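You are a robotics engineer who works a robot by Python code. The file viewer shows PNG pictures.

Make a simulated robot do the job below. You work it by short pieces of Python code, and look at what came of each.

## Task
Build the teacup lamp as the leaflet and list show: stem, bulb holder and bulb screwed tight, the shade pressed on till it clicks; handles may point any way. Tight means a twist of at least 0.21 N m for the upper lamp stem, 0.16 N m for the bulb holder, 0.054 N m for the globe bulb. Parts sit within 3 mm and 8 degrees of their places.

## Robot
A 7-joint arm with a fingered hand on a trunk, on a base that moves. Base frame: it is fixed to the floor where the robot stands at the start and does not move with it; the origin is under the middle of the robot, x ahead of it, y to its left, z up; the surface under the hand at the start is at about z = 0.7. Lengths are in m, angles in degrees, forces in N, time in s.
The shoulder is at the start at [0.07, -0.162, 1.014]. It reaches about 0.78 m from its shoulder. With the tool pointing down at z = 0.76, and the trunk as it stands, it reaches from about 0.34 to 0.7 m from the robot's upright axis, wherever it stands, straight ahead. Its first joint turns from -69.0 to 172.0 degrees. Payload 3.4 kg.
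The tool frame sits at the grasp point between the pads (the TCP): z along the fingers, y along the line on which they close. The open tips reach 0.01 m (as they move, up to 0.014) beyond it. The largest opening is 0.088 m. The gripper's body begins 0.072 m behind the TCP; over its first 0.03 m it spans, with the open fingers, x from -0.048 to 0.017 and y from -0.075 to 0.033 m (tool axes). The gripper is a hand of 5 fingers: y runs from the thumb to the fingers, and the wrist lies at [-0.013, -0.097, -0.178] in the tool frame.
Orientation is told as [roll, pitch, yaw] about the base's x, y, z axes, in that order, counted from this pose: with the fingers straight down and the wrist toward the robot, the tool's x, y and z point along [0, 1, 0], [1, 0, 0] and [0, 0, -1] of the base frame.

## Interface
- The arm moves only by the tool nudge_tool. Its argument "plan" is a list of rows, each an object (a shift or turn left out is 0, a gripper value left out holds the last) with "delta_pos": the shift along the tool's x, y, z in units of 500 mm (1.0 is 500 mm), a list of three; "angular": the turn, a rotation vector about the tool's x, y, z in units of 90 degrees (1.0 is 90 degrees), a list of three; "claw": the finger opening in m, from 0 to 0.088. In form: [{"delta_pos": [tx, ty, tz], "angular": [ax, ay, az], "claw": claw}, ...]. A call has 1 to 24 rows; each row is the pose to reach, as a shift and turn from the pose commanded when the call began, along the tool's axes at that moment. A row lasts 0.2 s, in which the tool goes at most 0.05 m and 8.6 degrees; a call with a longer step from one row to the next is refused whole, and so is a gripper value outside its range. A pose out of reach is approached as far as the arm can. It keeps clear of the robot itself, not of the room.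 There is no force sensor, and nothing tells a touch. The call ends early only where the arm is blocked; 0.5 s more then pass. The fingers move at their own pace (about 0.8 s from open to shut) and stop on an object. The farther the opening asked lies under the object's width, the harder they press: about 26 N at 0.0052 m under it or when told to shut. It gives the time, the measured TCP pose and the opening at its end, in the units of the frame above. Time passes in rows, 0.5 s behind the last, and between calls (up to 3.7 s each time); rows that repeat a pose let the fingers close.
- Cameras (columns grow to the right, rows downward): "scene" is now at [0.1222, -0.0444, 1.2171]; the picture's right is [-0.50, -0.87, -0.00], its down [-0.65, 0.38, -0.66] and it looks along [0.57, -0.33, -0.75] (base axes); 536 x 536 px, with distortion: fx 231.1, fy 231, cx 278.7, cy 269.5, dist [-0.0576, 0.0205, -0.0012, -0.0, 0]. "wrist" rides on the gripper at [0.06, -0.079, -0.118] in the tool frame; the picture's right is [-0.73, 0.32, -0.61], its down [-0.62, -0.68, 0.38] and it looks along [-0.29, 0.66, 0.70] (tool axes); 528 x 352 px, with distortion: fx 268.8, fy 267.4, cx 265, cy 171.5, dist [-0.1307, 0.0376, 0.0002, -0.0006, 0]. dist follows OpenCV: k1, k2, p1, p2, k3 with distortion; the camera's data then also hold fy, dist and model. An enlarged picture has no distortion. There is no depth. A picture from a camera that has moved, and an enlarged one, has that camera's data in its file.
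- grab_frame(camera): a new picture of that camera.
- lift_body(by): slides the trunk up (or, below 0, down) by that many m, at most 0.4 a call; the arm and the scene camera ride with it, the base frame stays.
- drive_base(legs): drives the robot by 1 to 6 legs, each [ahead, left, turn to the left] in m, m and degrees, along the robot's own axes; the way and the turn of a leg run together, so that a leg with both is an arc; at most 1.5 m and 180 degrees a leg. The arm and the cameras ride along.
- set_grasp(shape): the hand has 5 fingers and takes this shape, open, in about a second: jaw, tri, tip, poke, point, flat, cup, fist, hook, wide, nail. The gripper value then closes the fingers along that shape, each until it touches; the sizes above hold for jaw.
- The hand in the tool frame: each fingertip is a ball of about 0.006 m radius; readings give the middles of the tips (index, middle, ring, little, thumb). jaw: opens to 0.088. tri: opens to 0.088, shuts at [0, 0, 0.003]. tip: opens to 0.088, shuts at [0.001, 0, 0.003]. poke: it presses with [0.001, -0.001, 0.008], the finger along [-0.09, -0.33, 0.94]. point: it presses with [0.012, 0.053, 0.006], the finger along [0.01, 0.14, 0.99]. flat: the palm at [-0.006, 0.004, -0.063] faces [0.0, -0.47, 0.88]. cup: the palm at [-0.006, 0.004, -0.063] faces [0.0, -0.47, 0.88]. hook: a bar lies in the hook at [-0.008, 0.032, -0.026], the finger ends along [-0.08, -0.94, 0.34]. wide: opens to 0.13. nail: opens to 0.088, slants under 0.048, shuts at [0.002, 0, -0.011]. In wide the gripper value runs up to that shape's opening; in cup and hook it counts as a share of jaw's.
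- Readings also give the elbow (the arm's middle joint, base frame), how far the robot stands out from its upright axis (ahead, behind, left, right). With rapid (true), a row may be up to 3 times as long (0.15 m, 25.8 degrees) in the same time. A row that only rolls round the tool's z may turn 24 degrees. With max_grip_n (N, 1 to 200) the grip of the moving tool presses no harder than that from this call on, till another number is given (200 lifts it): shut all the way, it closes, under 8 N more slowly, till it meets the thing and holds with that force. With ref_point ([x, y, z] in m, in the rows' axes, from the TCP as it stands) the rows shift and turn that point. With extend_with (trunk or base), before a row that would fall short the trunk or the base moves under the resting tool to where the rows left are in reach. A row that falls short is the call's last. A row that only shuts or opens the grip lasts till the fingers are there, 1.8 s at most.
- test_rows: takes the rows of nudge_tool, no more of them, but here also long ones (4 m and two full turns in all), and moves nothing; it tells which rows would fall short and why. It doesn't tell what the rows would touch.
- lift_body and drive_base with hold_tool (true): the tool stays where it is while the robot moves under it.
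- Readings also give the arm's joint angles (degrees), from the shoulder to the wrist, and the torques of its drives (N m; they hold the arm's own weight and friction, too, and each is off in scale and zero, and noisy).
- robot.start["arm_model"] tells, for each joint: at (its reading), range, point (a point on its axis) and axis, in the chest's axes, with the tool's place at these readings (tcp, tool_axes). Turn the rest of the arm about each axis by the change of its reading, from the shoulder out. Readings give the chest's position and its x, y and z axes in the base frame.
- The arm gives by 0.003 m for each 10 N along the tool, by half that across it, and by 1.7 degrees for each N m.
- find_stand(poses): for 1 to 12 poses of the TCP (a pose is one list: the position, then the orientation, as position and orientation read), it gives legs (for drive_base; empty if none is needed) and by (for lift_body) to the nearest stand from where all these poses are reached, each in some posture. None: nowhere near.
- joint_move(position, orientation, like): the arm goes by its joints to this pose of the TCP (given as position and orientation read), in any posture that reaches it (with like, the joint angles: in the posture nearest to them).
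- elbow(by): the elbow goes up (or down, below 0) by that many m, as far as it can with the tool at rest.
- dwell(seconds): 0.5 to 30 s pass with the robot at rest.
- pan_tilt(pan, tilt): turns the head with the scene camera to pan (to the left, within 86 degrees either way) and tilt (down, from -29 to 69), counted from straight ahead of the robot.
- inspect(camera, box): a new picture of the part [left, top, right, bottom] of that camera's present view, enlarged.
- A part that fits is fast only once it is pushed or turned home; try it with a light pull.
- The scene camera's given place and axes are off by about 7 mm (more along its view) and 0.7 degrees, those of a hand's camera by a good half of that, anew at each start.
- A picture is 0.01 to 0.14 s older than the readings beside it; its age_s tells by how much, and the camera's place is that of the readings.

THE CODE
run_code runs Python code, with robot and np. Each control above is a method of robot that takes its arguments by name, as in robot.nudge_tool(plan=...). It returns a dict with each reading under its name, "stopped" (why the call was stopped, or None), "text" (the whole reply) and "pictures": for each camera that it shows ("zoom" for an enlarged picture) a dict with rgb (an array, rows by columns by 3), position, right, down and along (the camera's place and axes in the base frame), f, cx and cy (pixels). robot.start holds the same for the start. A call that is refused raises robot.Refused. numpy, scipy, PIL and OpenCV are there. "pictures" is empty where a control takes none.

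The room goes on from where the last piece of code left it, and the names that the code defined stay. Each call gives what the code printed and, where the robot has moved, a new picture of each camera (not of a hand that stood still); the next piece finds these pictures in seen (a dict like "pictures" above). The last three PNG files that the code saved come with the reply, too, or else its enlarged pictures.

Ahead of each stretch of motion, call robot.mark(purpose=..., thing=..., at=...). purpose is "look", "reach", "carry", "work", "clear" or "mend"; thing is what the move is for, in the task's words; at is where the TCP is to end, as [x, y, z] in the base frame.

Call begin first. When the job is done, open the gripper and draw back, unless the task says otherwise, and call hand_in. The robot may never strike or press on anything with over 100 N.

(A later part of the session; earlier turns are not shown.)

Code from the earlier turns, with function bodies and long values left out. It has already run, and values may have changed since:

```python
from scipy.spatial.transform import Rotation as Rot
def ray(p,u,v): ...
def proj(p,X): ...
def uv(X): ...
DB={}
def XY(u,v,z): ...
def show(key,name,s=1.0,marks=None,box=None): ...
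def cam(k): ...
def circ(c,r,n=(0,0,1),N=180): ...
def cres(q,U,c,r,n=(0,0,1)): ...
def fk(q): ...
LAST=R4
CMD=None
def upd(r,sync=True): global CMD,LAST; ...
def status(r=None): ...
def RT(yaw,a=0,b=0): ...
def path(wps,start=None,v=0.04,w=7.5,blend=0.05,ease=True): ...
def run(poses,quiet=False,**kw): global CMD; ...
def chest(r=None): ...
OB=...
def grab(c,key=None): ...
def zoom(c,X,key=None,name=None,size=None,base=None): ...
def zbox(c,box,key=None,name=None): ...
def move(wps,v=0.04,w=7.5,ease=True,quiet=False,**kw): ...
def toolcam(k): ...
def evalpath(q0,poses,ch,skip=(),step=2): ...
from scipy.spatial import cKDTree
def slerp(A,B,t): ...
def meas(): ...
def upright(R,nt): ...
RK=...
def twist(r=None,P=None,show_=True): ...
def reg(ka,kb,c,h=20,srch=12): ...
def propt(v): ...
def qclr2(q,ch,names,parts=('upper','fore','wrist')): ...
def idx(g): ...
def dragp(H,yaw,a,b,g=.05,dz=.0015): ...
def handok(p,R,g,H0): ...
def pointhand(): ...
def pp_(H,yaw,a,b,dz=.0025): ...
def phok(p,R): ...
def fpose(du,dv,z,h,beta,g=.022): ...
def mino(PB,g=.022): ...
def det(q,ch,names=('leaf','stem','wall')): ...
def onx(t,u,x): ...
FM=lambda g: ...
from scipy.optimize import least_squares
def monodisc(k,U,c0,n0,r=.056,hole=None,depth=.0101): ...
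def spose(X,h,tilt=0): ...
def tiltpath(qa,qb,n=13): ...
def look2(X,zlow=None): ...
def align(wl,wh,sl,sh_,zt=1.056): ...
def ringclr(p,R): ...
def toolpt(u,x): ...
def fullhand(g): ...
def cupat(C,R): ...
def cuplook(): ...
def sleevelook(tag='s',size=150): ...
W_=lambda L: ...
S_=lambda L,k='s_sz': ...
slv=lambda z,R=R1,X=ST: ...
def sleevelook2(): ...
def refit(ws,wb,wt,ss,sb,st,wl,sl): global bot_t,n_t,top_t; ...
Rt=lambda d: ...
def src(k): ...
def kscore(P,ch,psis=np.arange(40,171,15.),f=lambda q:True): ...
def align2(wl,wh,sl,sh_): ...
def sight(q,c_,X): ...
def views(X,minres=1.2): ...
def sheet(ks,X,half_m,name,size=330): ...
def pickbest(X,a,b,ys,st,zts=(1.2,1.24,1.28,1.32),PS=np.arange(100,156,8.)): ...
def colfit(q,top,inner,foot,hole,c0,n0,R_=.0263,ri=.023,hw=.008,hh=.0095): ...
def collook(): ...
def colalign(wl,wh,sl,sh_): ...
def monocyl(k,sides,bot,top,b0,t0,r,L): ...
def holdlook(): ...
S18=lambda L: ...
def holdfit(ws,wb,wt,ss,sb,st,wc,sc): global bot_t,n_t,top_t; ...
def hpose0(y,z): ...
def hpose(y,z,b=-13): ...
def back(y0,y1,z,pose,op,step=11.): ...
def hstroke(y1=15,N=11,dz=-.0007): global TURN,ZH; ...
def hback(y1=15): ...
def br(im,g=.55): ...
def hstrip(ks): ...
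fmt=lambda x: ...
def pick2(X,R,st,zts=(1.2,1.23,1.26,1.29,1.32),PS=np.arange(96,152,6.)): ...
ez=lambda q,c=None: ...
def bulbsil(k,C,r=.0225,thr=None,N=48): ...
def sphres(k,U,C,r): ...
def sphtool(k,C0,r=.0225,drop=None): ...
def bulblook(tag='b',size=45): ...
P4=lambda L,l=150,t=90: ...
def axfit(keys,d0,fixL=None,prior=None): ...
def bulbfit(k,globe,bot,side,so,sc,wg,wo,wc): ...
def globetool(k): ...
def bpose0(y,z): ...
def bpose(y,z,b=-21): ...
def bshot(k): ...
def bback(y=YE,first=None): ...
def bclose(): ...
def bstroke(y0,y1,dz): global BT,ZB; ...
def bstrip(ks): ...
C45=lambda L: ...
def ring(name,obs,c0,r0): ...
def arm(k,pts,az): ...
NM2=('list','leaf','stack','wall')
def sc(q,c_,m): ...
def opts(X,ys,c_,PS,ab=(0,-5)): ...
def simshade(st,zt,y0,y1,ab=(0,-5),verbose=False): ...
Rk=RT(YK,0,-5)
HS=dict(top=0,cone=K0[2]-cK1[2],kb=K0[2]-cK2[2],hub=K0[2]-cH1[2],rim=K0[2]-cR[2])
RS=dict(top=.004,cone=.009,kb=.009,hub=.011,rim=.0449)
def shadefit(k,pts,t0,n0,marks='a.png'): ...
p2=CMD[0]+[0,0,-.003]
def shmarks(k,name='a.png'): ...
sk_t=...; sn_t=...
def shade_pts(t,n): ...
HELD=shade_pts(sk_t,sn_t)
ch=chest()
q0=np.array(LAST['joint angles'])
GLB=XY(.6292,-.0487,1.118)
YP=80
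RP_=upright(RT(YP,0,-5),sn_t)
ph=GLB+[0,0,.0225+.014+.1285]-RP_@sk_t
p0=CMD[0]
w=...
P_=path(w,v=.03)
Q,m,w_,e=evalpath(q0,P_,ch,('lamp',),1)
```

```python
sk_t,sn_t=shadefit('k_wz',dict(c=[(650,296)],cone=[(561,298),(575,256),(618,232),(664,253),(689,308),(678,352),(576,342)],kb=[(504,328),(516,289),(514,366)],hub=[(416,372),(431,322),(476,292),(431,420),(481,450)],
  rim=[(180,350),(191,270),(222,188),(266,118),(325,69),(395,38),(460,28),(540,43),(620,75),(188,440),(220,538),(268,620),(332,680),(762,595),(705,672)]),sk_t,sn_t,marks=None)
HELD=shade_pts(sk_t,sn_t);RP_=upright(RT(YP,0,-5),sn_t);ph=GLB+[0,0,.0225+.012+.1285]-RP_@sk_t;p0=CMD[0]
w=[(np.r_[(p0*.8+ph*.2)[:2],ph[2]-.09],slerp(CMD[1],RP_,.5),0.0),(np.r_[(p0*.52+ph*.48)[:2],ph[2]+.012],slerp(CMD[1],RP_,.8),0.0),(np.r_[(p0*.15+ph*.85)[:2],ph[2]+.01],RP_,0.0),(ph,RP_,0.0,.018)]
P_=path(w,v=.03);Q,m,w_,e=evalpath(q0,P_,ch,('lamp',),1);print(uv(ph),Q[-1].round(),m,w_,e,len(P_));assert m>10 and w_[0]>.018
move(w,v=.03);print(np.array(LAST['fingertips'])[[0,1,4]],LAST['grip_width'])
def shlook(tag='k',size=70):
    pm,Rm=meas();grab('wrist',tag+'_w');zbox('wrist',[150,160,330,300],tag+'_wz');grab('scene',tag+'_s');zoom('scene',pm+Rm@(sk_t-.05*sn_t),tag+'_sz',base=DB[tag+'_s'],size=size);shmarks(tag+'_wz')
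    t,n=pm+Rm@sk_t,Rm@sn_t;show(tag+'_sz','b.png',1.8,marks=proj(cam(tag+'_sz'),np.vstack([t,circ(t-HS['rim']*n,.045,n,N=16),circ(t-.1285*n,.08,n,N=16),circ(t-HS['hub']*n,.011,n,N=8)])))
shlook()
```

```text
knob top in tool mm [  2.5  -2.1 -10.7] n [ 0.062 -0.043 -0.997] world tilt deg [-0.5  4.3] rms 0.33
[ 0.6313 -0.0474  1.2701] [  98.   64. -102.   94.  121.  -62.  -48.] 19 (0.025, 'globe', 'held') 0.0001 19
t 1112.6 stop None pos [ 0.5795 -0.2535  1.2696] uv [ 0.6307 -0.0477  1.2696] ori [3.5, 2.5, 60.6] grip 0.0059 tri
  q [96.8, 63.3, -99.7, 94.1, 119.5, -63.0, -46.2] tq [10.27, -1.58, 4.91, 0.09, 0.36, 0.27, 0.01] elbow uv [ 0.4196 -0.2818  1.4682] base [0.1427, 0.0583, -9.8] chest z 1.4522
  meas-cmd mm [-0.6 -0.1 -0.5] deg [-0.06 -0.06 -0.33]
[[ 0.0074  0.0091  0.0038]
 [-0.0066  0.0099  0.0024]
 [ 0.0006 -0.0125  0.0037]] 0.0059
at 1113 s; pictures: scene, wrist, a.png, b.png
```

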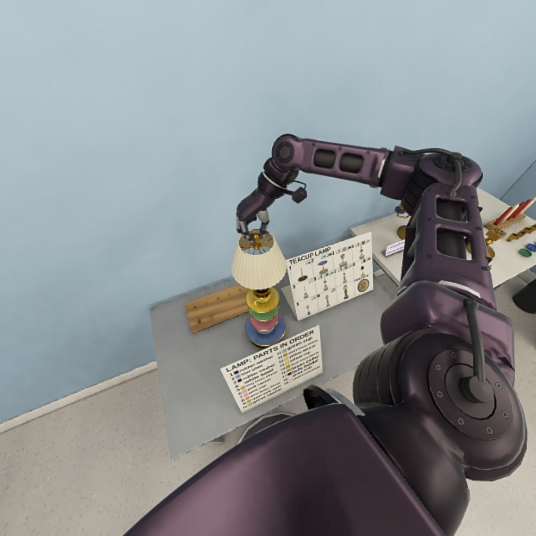

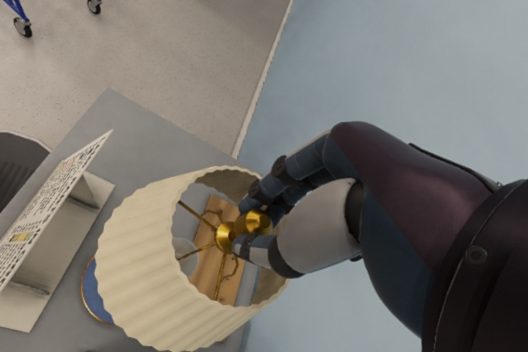

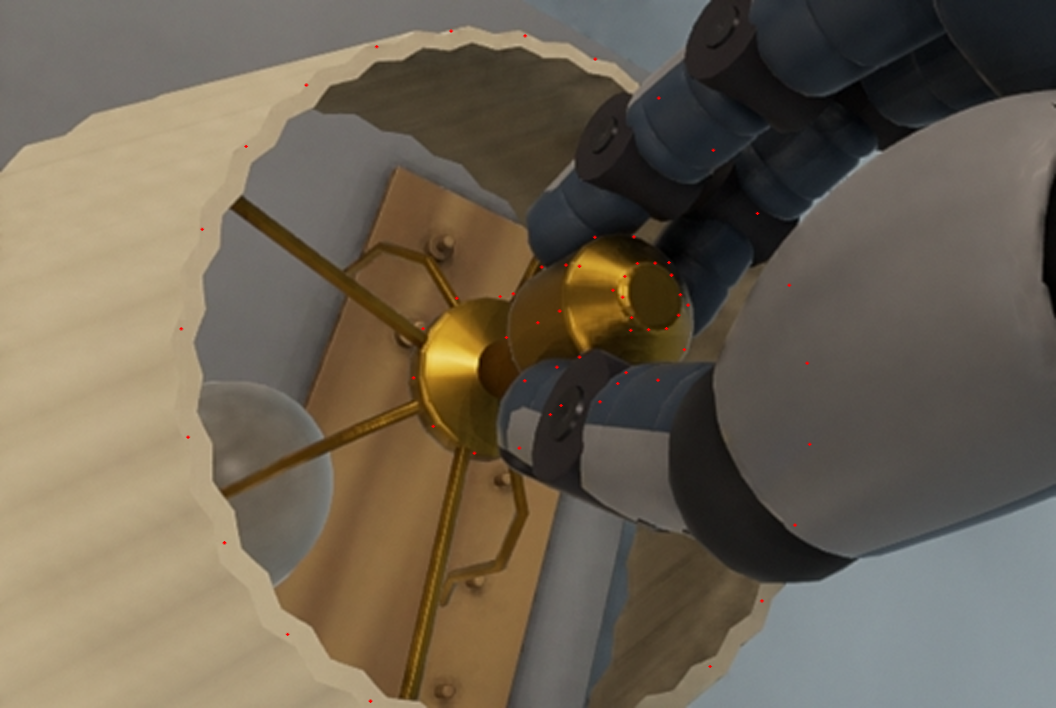

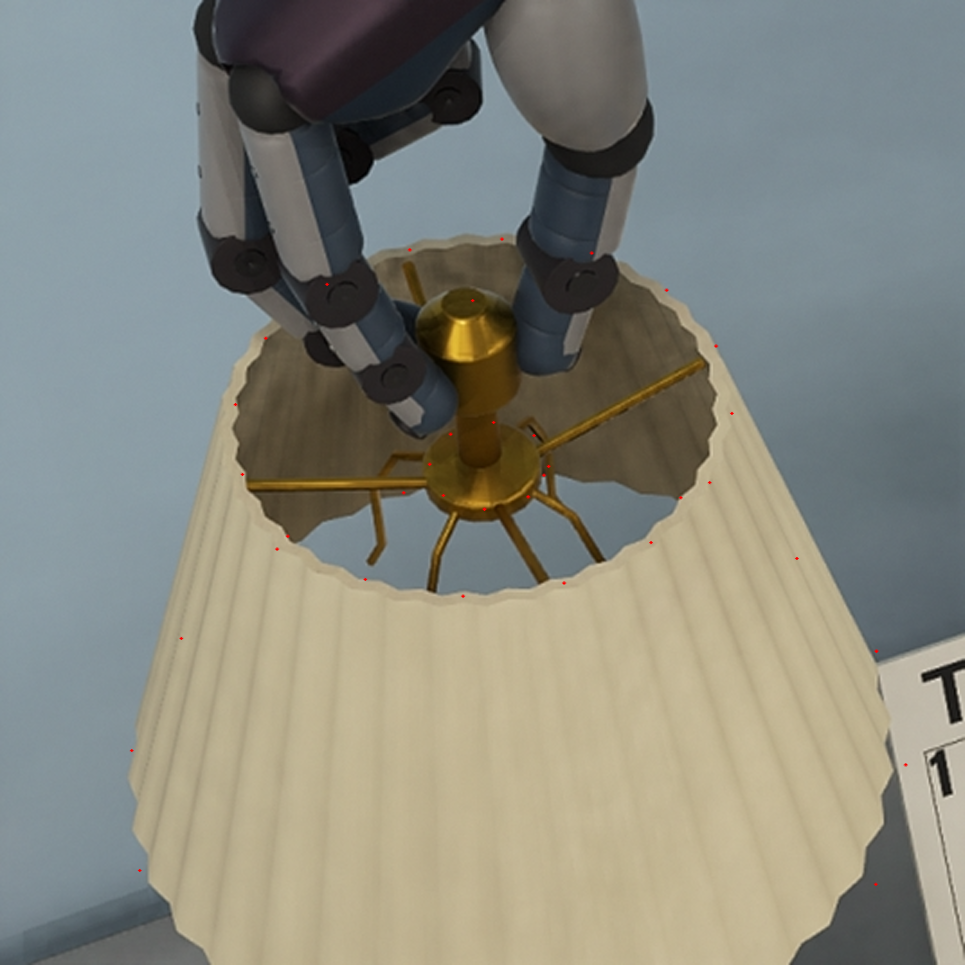

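```python
def shade2(wp,sp,tag='k'):
    """shade pose from both cameras; the head camera may be shifted a little against the hand"""
    global sk_t,sn_t
    pm,Rm=meas();qw=cam(tag+'_wz');qs=cam(tag+'_sz');n0=Rm@sn_t;a=np.cross(n0,[1,0,0]);a/=np.linalg.norm(a);b=np.cross(n0,a)
    def un(x): m=n0+x[3]*a+x[4]*b;return x[:3],m/np.linalg.norm(m)
    def f(x):
        t,n=un(x);o=[]
        for q,pts,cv,sh,wt in ((qw,wp,W_,np.zeros(3),1),(qs,sp,S18,x[5:8],1)):
            for nm,U in pts.items():
                U=np.array(cv(U))
                if nm=='c':
                    p,d=ray(q,*U[0]);o+=list(2*np.cross(t+sh-p,d/np.linalg.norm(d)))
                else: o+=list(cres(q,U,t+sh-HS[nm]*n,RS[nm],n))
        return np.r_[o,x[5:8]*.15]*1000
    s=least_squares(f,np.r_[pm+Rm@sk_t,0,0,0,0,0],x_scale=np.r_[[.001]*3,.02,.02,[.001]*3]);t,n=un(s.x);sk_t,sn_t=Rm.T@(t-pm),Rm.T@n
    print('knob top',uv(t),'tool mm',(sk_t*1000).round(1),'tilt deg',np.degrees(uv(n)[:2]).round(1),'head shift',(uv(s.x[5:8])*1000).round(1),'rms %.2f'%np.sqrt(np.mean(s.fun**2)));return t,n
WP=dict(c=[(654,296)],cone=[(566,300),(579,258),(622,235),(667,255),(692,310),(681,354),(580,344)],kb=[(508,330),(520,291),(518,368)],hub=[(422,375),(436,326),(482,297),(437,425),(487,456)],
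  rim=[(186,355),(196,275),(228,192),(270,124),(328,77),(398,44),(465,35),(545,49),(622,81),(194,442),(226,538),(273,620),(338,680),(766,598),(710,672)])
t,n=shade2(WP,dict(c=[(463,303)],cone=[(417,328),(430,353),(466,362),(500,350),(516,322)],hub=[(425,468),(442,497),(484,507),(525,494),(541,462)],
  rim=[(229,420),(250,352),(400,250),(470,240),(640,280),(700,335),(724,405),(700,490),(640,555),(560,588),(470,599),(380,587),(295,552),(245,490)]))
Ug=W_([(205,381),(250,383),(295,402),(322,435),(333,480),(326,525),(300,565),(277,584)])
g=least_squares(lambda x:sphres('k_wz',Ug,np.r_[x,1.118],.0225),GLB[:2],x_scale=.001);Gw=np.r_[g.x,1.118];print('globe',uv(Gw),g.fun.round(1))
pm,Rm=meas();R2=upright(CMD[1],sn_t);Gm=(Gw+GLB)/2;tgt=Gm+[0,0,.106]-R2@sk_t;print(uv(tgt-CMD[0])*1000)
assert np.linalg.norm((tgt-CMD[0])[:2])<.006
move([(tgt+[0,0,.025],R2,0.0,.016),(tgt,R2,0.0,.01)]);print(np.array(LAST['fingertips'])[[0,1,4]],LAST['grip_width']);shlook()
```

```text
knob top [ 0.6311 -0.049   1.2804] tool mm [  0.1  -1.6 -10.8] tilt deg [-0.6  0.7] head shift [-1.9  1.3 -0.7] rms 0.35
globe [ 0.6298 -0.0491  1.118 ] [ 0.2 -0.4 -0.1  0.   0.1  0.3 -0.1 -0.3]
[ -2.2655  -0.072  -56.8542]
t 1115.2 stop None pos [ 0.5775 -0.2515  1.2138] uv [ 0.6282 -0.0465  1.2138] ori [4.1, 2.2, 61.1] grip 0.0058 tri
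  q [90.0, 62.5, -101.9, 92.9, 119.1, -56.2, -51.2] tq [10.43, -0.17, 4.99, 0.24, 0.36, 0.31, 0.04] elbow uv [ 0.4217 -0.2798  1.4491] base [0.1427, 0.0583, -9.8] chest z 1.4545
  meas-cmd mm [-0.4  1.2  0.6] deg [-0.29 -0.01  0.15]
[[ 0.0074  0.0091  0.0038]
 [-0.0066  0.0099  0.0024]
 [-0.001  -0.013   0.0034]] 0.0058
at 1115 s; pictures: scene, wrist, a.png, b.png
```

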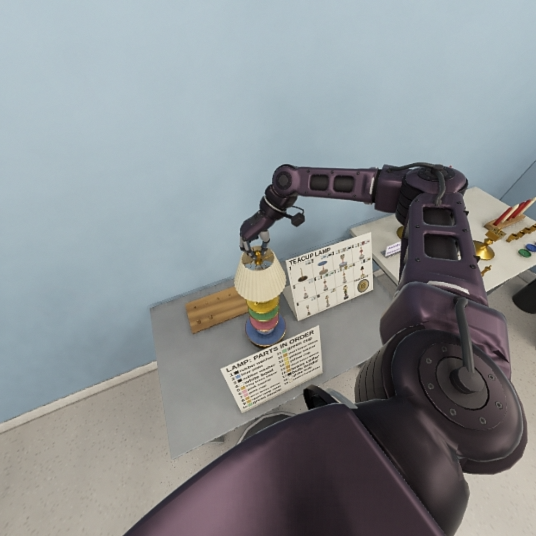

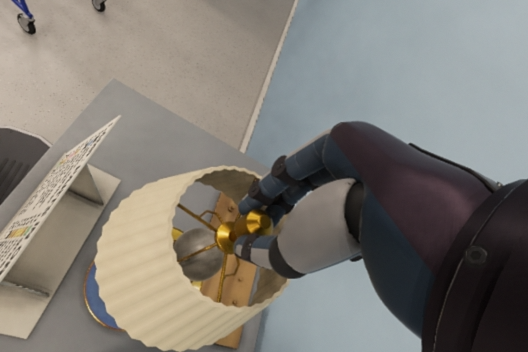

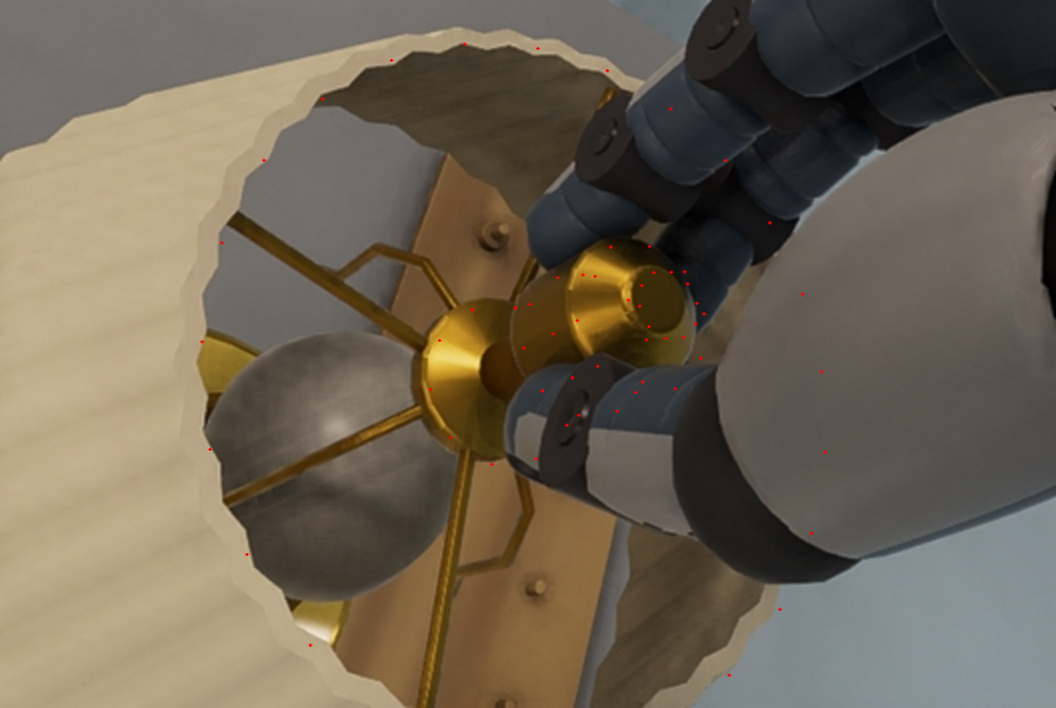

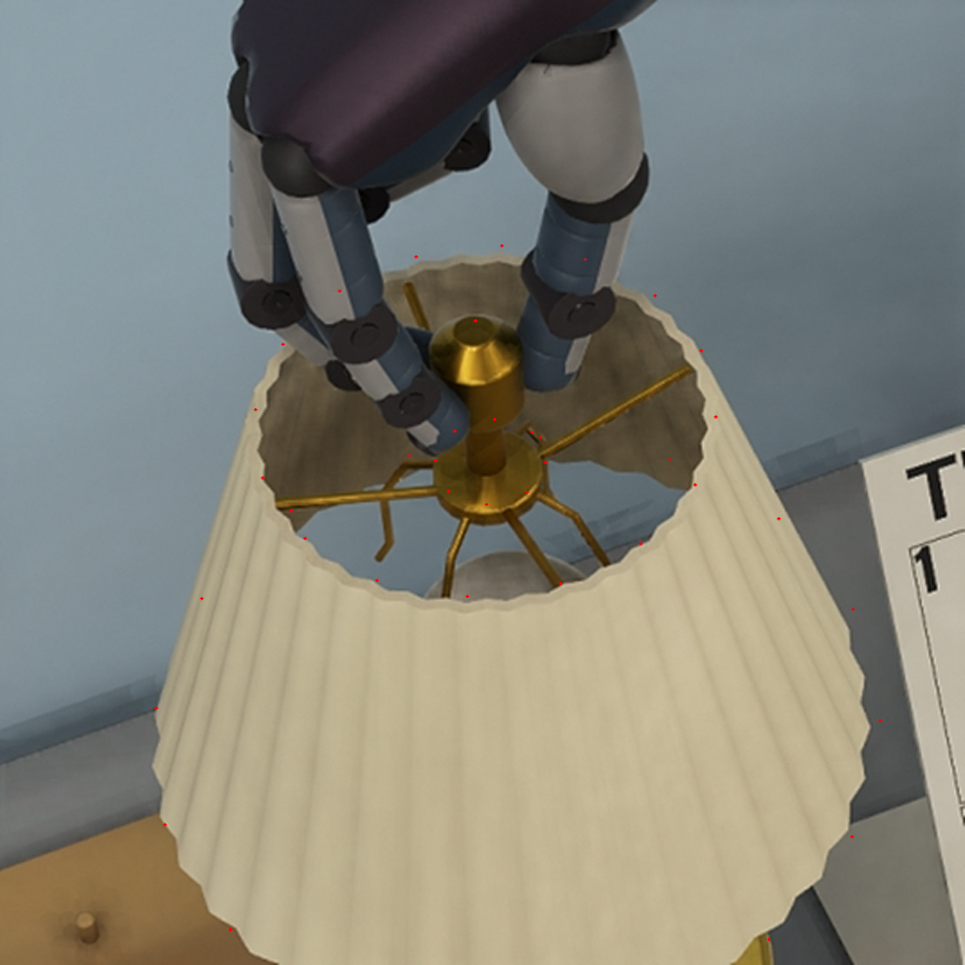

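```python
WP=dict(c=[(657,300)],cone=[(568,304),(581,262),(624,238),(669,258),(695,314),(684,358),(582,348)],kb=[(511,333),(523,294),(521,371)],hub=[(424,376),(438,327),(484,298),(439,426),(489,457)],
  rim=[(190,355),(197,272),(230,190),(272,122),(328,76),(398,44),(462,35),(545,49),(622,81),(197,442),(229,538),(276,620),(340,680),(769,598),(712,672)])
SP=dict(c=[(473,332)],cone=[(430,355),(442,377),(476,385),(507,374),(521,348)],hub=[(433,478),(450,505),(489,514),(527,502),(542,472)],
  rim=[(254,432),(276,365),(410,268),(475,260),(630,295),(685,345),(711,418),(690,500),(635,563),(560,595),(475,606),(390,595),(315,561),(268,502)])
t,n=shade2(WP,SP);tw_,nw_=shadefit('k_wz',WP,sk_t,sn_t,marks=None)
Ug=W_([(205,440),(215,400),(245,360),(290,337),(335,332),(385,340),(410,352),(445,525),(420,558),(380,587),(330,600),(285,593),(260,578)]);Us=S18([(428,594),(455,566),(480,555),(505,551),(535,556),(565,570),(583,581)])
def relglobe(Ug,Us,tag='k'):
    pm,Rm=meas();qw=cam(tag+'_wz');qs=cam(tag+'_sz');hub=[]
    # register each camera on the knob's top, then fit the globe to both outlines
    t=pm+Rm@sk_t;n=Rm@sn_t;sh=[]
    for q,u in ((qw,W_(WP['c'])[0]),(qs,S18(SP['c'])[0])):
        p,d=ray(q,*u);d=d/np.linalg.norm(d);sh.append(p+d*((t-p)@d)-t)
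    g=least_squares(lambda x:np.r_[sphres(tag+'_wz',Ug,x+sh[0],.0224),sphres(tag+'_sz',Us,x+sh[1],.0222)],GLB,x_scale=.001);G=g.x;h=(t-G)@n
    print('globe',uv(G),'below knob top %.1f'%(h*1000),'off axis mm',(uv(G-(t-h*n))*1000).round(1),'rms %.2f'%np.sqrt(np.mean(g.fun**2)));return G,t,n,h
G,t,n,h=relglobe(Ug,Us)
```

```text
knob top [ 0.6269 -0.049   1.2242] tool mm [  1.5  -3.1 -10.2] tilt deg [ 0.3 -0.1] head shift [ 0.7  2.1 -1.4] rms 0.32
knob top in tool mm [  1.3  -1.7 -10.4] n [ 0.063 -0.035 -0.997] world tilt deg [0.5 0.1] rms 0.33
globe [ 0.6273 -0.0498  1.1208] below knob top 103.4 off axis mm [ 0.8 -1.  -0. ] rms 0.43
at 1115 s; pictures: none, as the robot has not moved
```

```python
TQ0=[np.array(LAST['joint torques'])]
def fz(ref=None):
    q=np.array(LAST['joint angles']);pp,RR,ps,ax=fk(q);J=np.array([np.cross(a,pp-p) for a,p in zip(ax,ps)]);sg=np.array([.5,.5,.35,.35,.1,.1,.05])
    d=np.array(LAST['joint torques'])-(np.mean(TQ0,0) if ref is None else ref);F=np.linalg.lstsq(J/sg[:,None],d/sg,rcond=None)[0];F=uv(chest()[1]@F)
    print('   hand pushes with (u,v,z) N',F.round(1),'lag mm',(uv(meas()[0]-CMD[0])*1000).round(1),'cmd z %.4f'%CMD[0][2],'tips',np.array(LAST['fingertips'])[[0,1,4]].round(4).tolist(),LAST['grip_width']);return F
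def knobpx(k='k_wz',ref='k_ref'): return reg(ref,k,(328,150),h=22,srch=25),reg(ref,k,(232,186),h=16,srch=25)
DB['k_ref']=DB['k_wz']
p_=CMD[0]+XY(.0007,-.0007,0);R_=CMD[1]
move([(p_+[0,0,-.008],R_,0.0,.006),(p_+[0,0,-.022],R_,0.0,.005)],quiet=True);fz();shlook();print(knobpx())
```

```text
hand pushes with (u,v,z) N [-0.2 -0.1 -0.1] lag mm [-1.2 -0.5  0.6] cmd z 1.1912 tips [[0.0092, 0.0093, 0.0046], [-0.0066, 0.0099, 0.0024], [0.0001, -0.0124, 0.0033]] 0.0073
((array([-0.125,  0.125]), 0.99), (array([-1.125, -2.125]), 1.0))
at 1117 s; pictures: scene, wrist, a.png, b.png
```

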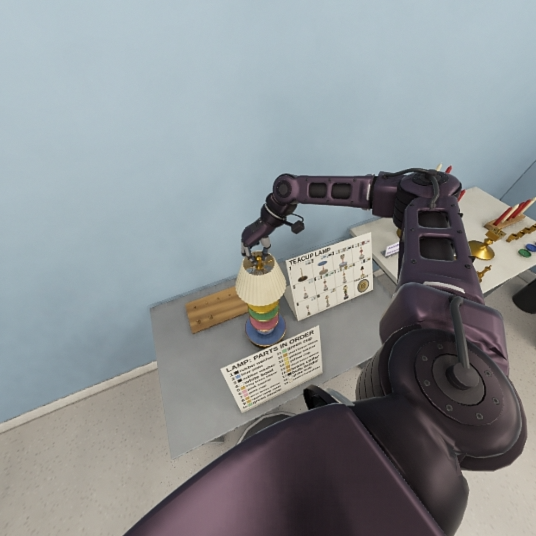

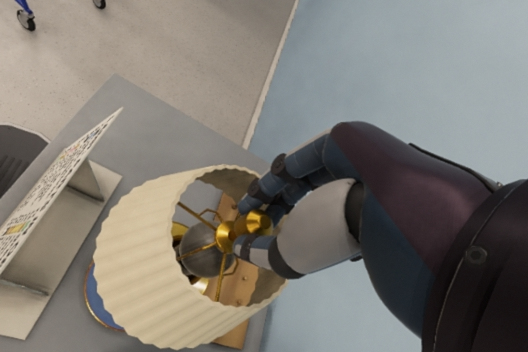

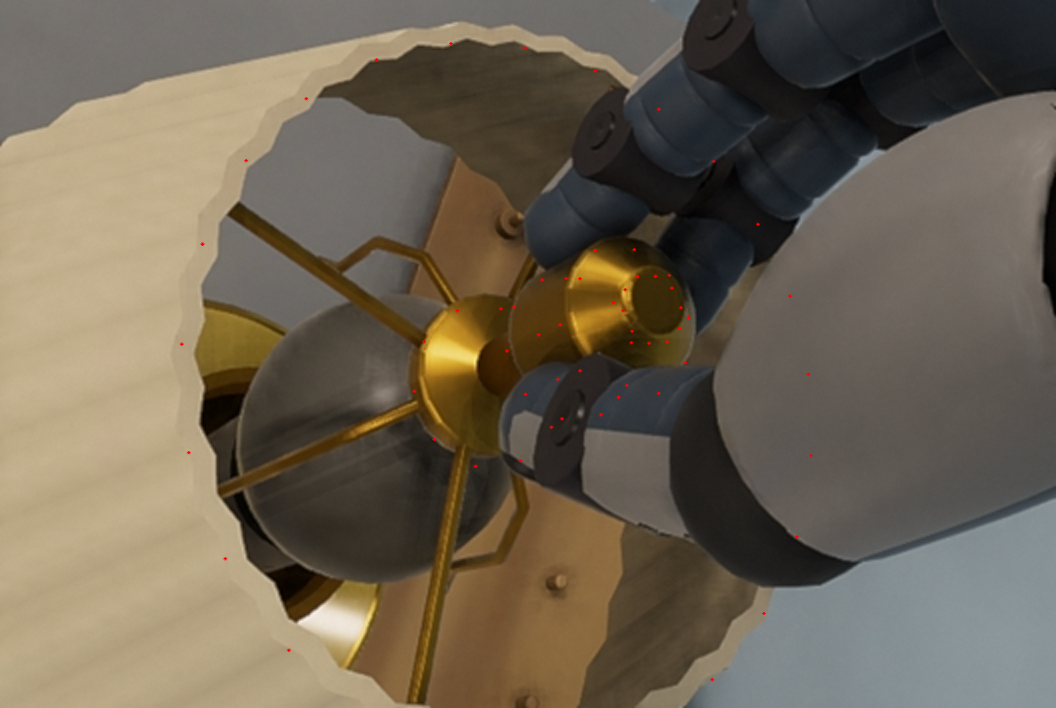

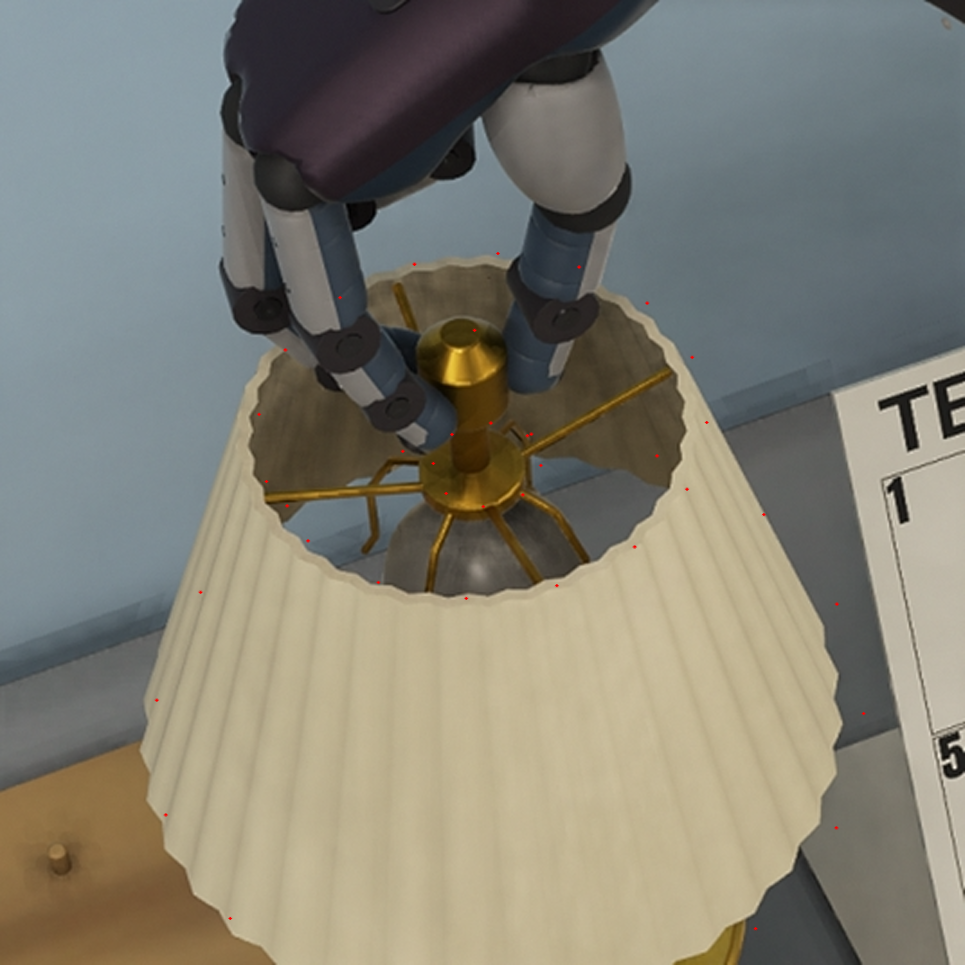

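```python
TQ0.append(np.array(LAST['joint torques']))
p_=CMD[0]+XY(.0005,-.0005,0)
run([(p_+[0,0,-d_],R_,0.0) for d_ in (.002,.0055,.009)],quiet=True);fz();shlook();print(knobpx())
```

```text
hand pushes with (u,v,z) N [-0.2  0.1 -0.2] lag mm [-1.   0.3  0.4] cmd z 1.1822 tips [[0.0092, 0.0093, 0.0046], [-0.0066, 0.0099, 0.0024], [0.0001, -0.0124, 0.0033]] 0.0073
((array([-0.375, -0.125]), 0.99), (array([-0.625, -1.375]), 1.0))
at 1118 s; pictures: scene, wrist, a.png, b.png
```

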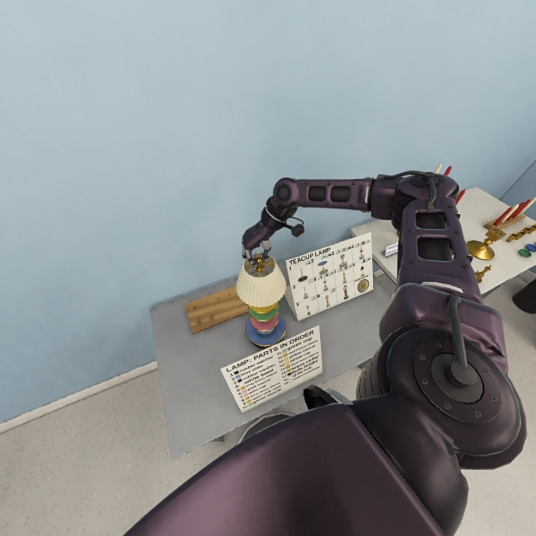

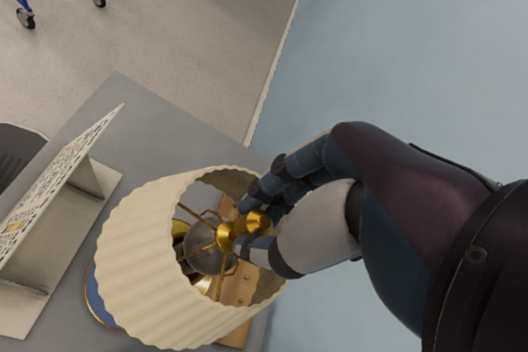

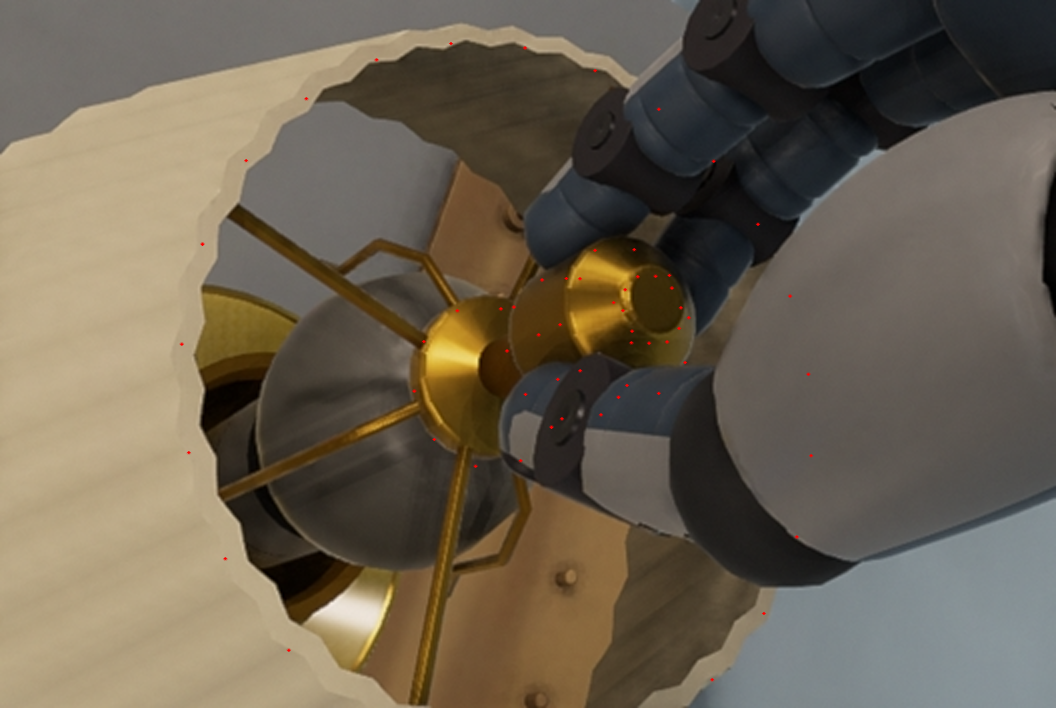

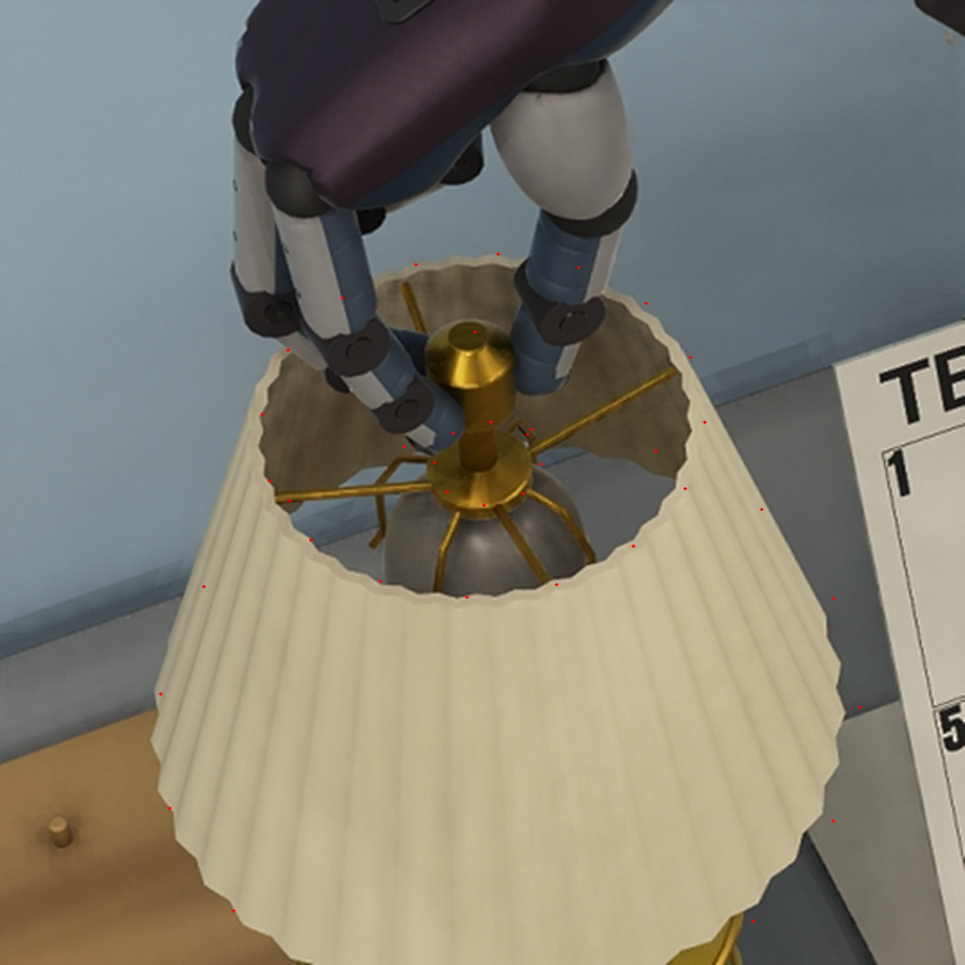

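```python
TQ0.append(np.array(LAST['joint torques']))
robot.mark(purpose='work',thing='shade',at=[float(x) for x in CMD[0]-[0,0,.011]])
for i in range(3):
    p_=CMD[0].copy();run([(p_+[0,0,-d_],R_,0.0) for d_ in (.0015,.003)],quiet=True);F=fz()
    grab('wrist','k_w');zbox('wrist',[150,160,330,300],'p%d_wz'%i);print(knobpx('p%d_wz'%i))
    if F[2]<-3: break
shlook()
```

```text
hand pushes with (u,v,z) N [-0.2 -0.8  0.7] lag mm [-1.3 -0.3  0.6] cmd z 1.1792 tips [[0.0092, 0.0093, 0.0046], [-0.0066, 0.0099, 0.0024], [0.0001, -0.0124, 0.0033]] 0.0073
((array([0.   , 0.375]), 0.99), (array([-1.25, -3.  ]), 1.0))
   hand pushes with (u,v,z) N [-0.4 -0.2 -1. ] lag mm [-2.6  0.5  1. ] cmd z 1.1762 tips [[0.0092, 0.0093, 0.0046], [-0.0066, 0.0099, 0.0024], [0.0001, -0.0124, 0.0033]] 0.0073
((array([-0.125, -0.75 ]), 0.99), (array([-0.5 , -0.25]), 1.0))
   hand pushes with (u,v,z) N [-0.2 -0.  -4.5] lag mm [-1.8  2.   3.1] cmd z 1.1732 tips [[0.0076, 0.0088, 0.0035], [-0.0066, 0.0099, 0.0024], [-0.0003, -0.0143, 0.0025]] 0.0082
((array([2.375, 1.125]), 0.99), (array([1.5  , 1.625]), 1.0))
at 1120 s; pictures: scene, wrist, a.png, b.png
```

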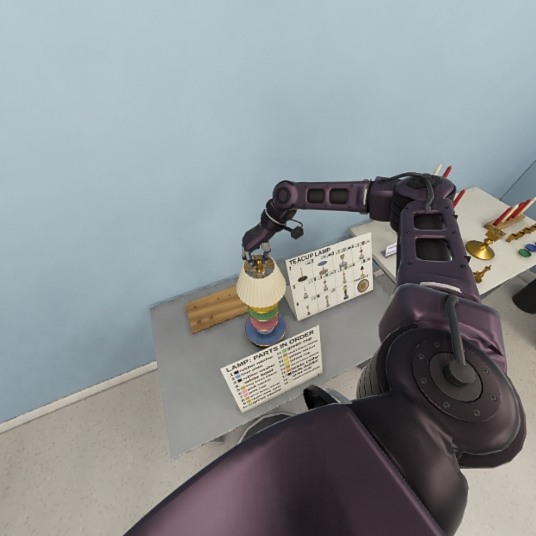

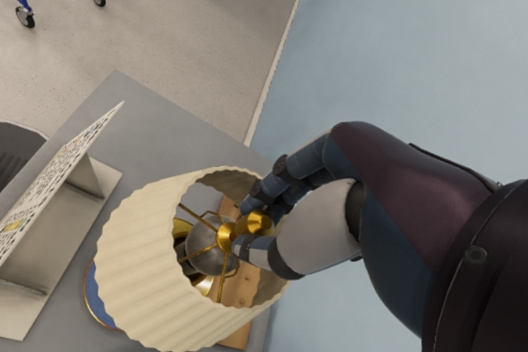

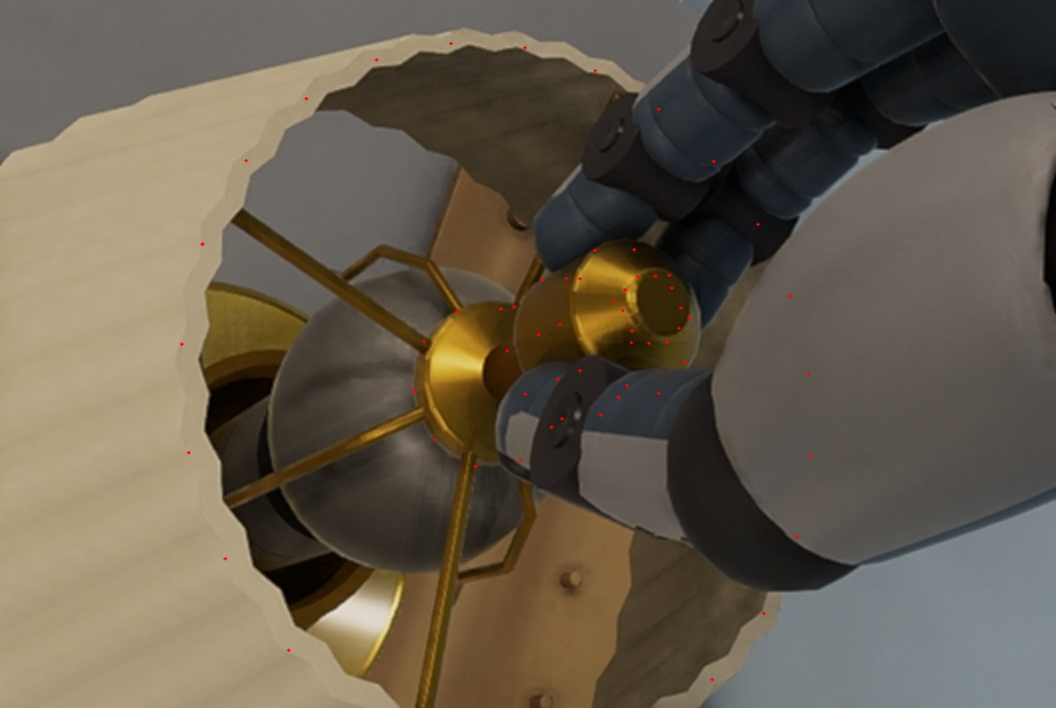

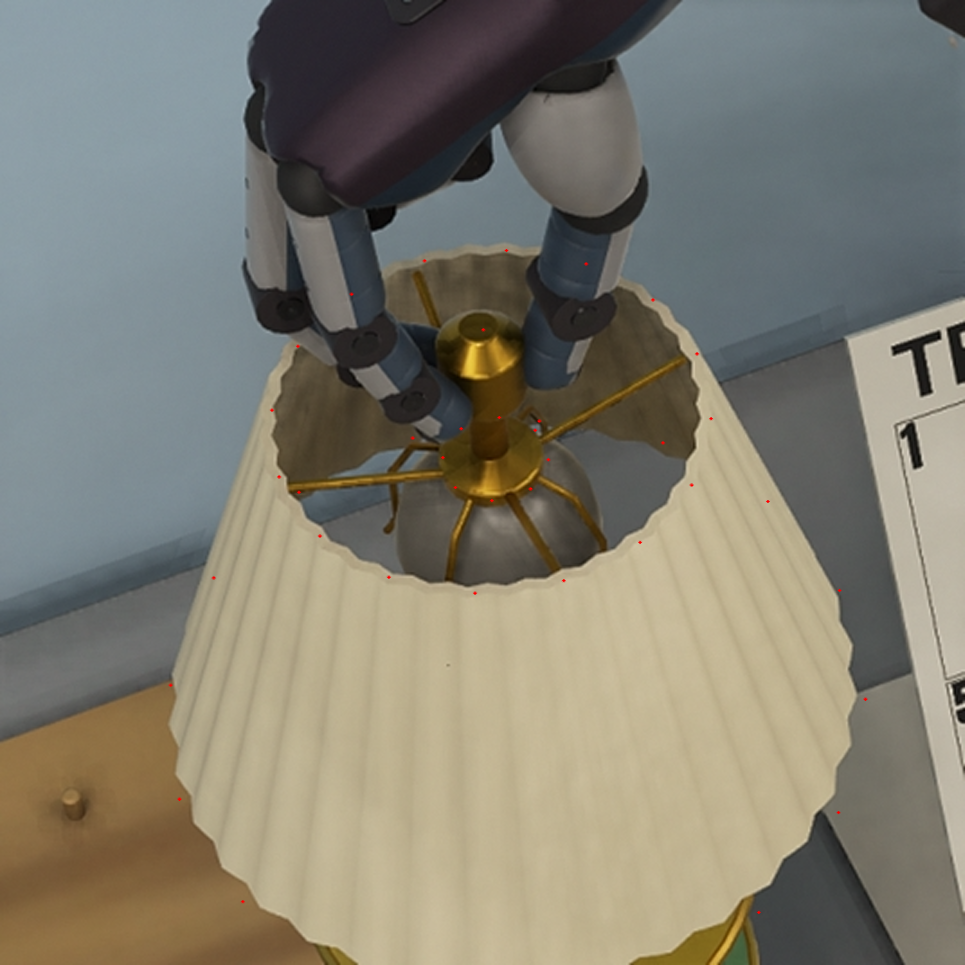

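```python
u_,v_=proj(cam('k_s'),XY(.629,-.049,1.13));BOX=[int(u_-35),int(v_-35),int(u_+35),int(v_+35)]
def fix(k): zbox('scene',BOX,k);return k
fix('f0');qf=cam('f0');pk_=proj(qf,XY(.629,-.049,1.1865));pxmm=np.linalg.norm(proj(qf,XY(.629,-.049,1.1875))-pk_);ph_=proj(qf,XY(.629,-.049,1.1865-.041));pe_=proj(qf,XY(.629-.078,-.049+.02,1.06));print(pk_,ph_,pe_,pxmm)
BG=proj(qf,XY(.6286-.05,-.0485,.985));print(BG)
show('f0','a.png',1.8,marks=[pk_,ph_,pe_,BG])
```

```text
[265.3526 179.6421] [272.4424 250.3042] [312.407  548.2267] 1.8235961705883759
[337.4191 563.4202]
at 1120 s; pictures: a.png
```

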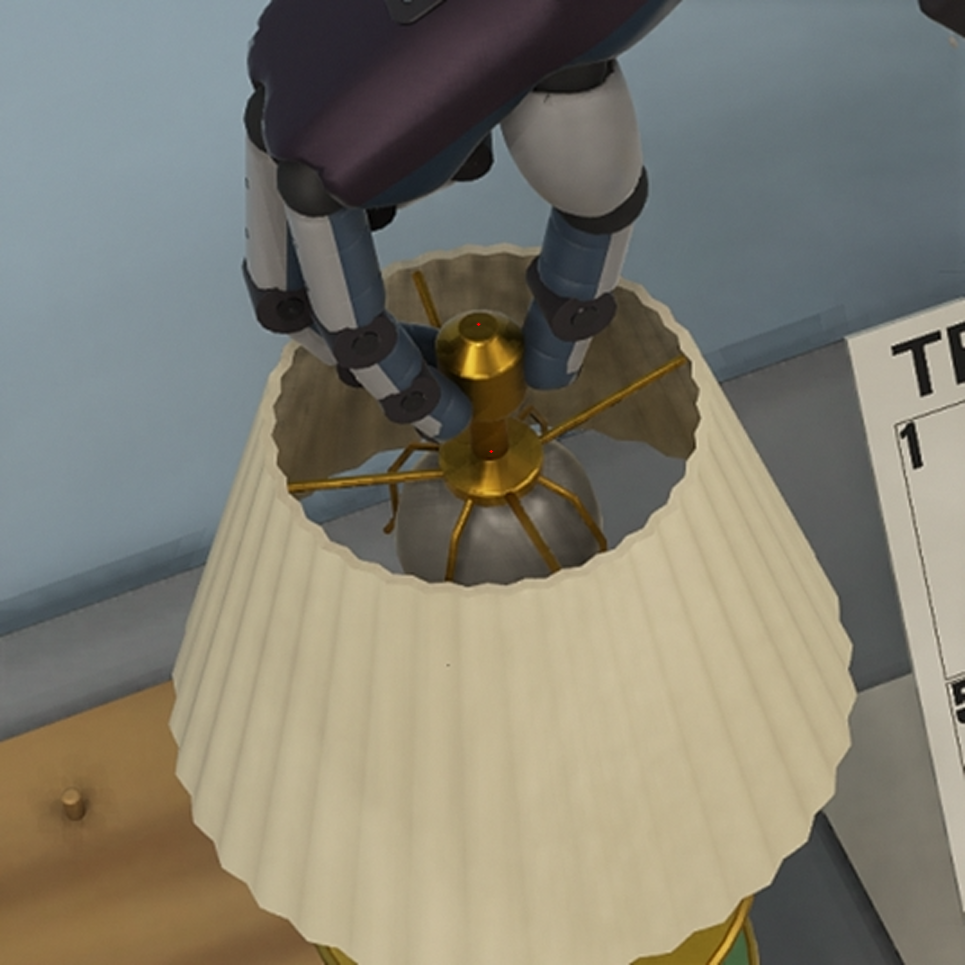

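```python
def sink(k):
    a=reg('f0',k,(266,186),h=16,srch=14)[0];b=reg('f0',k,(272,262),h=18,srch=14)[0];c=reg('f0',k,(270,326),h=14,srch=14)[0];bg=reg('f0',k,(42,446),h=16,srch=14)[0];b2=reg('f0',k,(505,235),h=14,srch=14)[0];g=(bg+b2)/2
    print('   knob, hub, rim moved (right, down) mm',((a-g)/[2.7,pxmm]).round(1),((b-g)/[2.6,1.65]).round(1),((c-g)/[2.8,1.65]).round(1),'bg px',bg,b2);return (b-g)[1]/1.65
nF=0
for i in range(3):
    p_=CMD[0].copy();run([(p_+[0,0,-d_],R_,0.0) for d_ in (.001,.002)],max_grip_n=13,quiet=True);F=fz();nF+=1;s_=sink(fix('f%d'%nF))
    if F[2]<-13 or s_>1.5: break
shlook()
```

```text
hand pushes with (u,v,z) N [-0.2  0.3 -7.2] lag mm [-2.3  2.1  4.7] cmd z 1.1712 tips [[0.0076, 0.0088, 0.0035], [-0.0064, 0.0106, 0.002], [0.0003, -0.0126, 0.0032]] 0.0079
   knob, hub, rim moved (right, down) mm [-0.1 -0.1] [-0.1 -0.2] [-0.1 -0.2] bg px [ 0.125 -0.125] [-0.125 -0.125]
   hand pushes with (u,v,z) N [ -0.1   0.1 -10.8] lag mm [-2.7  0.2  6.9] cmd z 1.1692 tips [[0.0076, 0.0088, 0.0035], [-0.0064, 0.0106, 0.002], [0.0003, -0.0126, 0.0032]] 0.0079
   knob, hub, rim moved (right, down) mm [ 0.1 -0.1] [ 0.  -0.3] [ 0.1 -0.3] bg px [ 0.375 -0.375] [ 0.    -0.375]
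   hand pushes with (u,v,z) N [ -0.1  -0.5 -12.9] lag mm [-2.9  0.2  8.6] cmd z 1.1672 tips [[0.0076, 0.0088, 0.0035], [-0.0064, 0.0106, 0.002], [0.0003, -0.0126, 0.0032]] 0.008
   knob, hub, rim moved (right, down) mm [ 0.  -0.3] [ 0.  -0.4] [ 0.1 -0.5] bg px [ 0.375 -0.375] [-0.125 -0.5  ]
at 1122 s; pictures: scene, wrist, a.png, b.png
```

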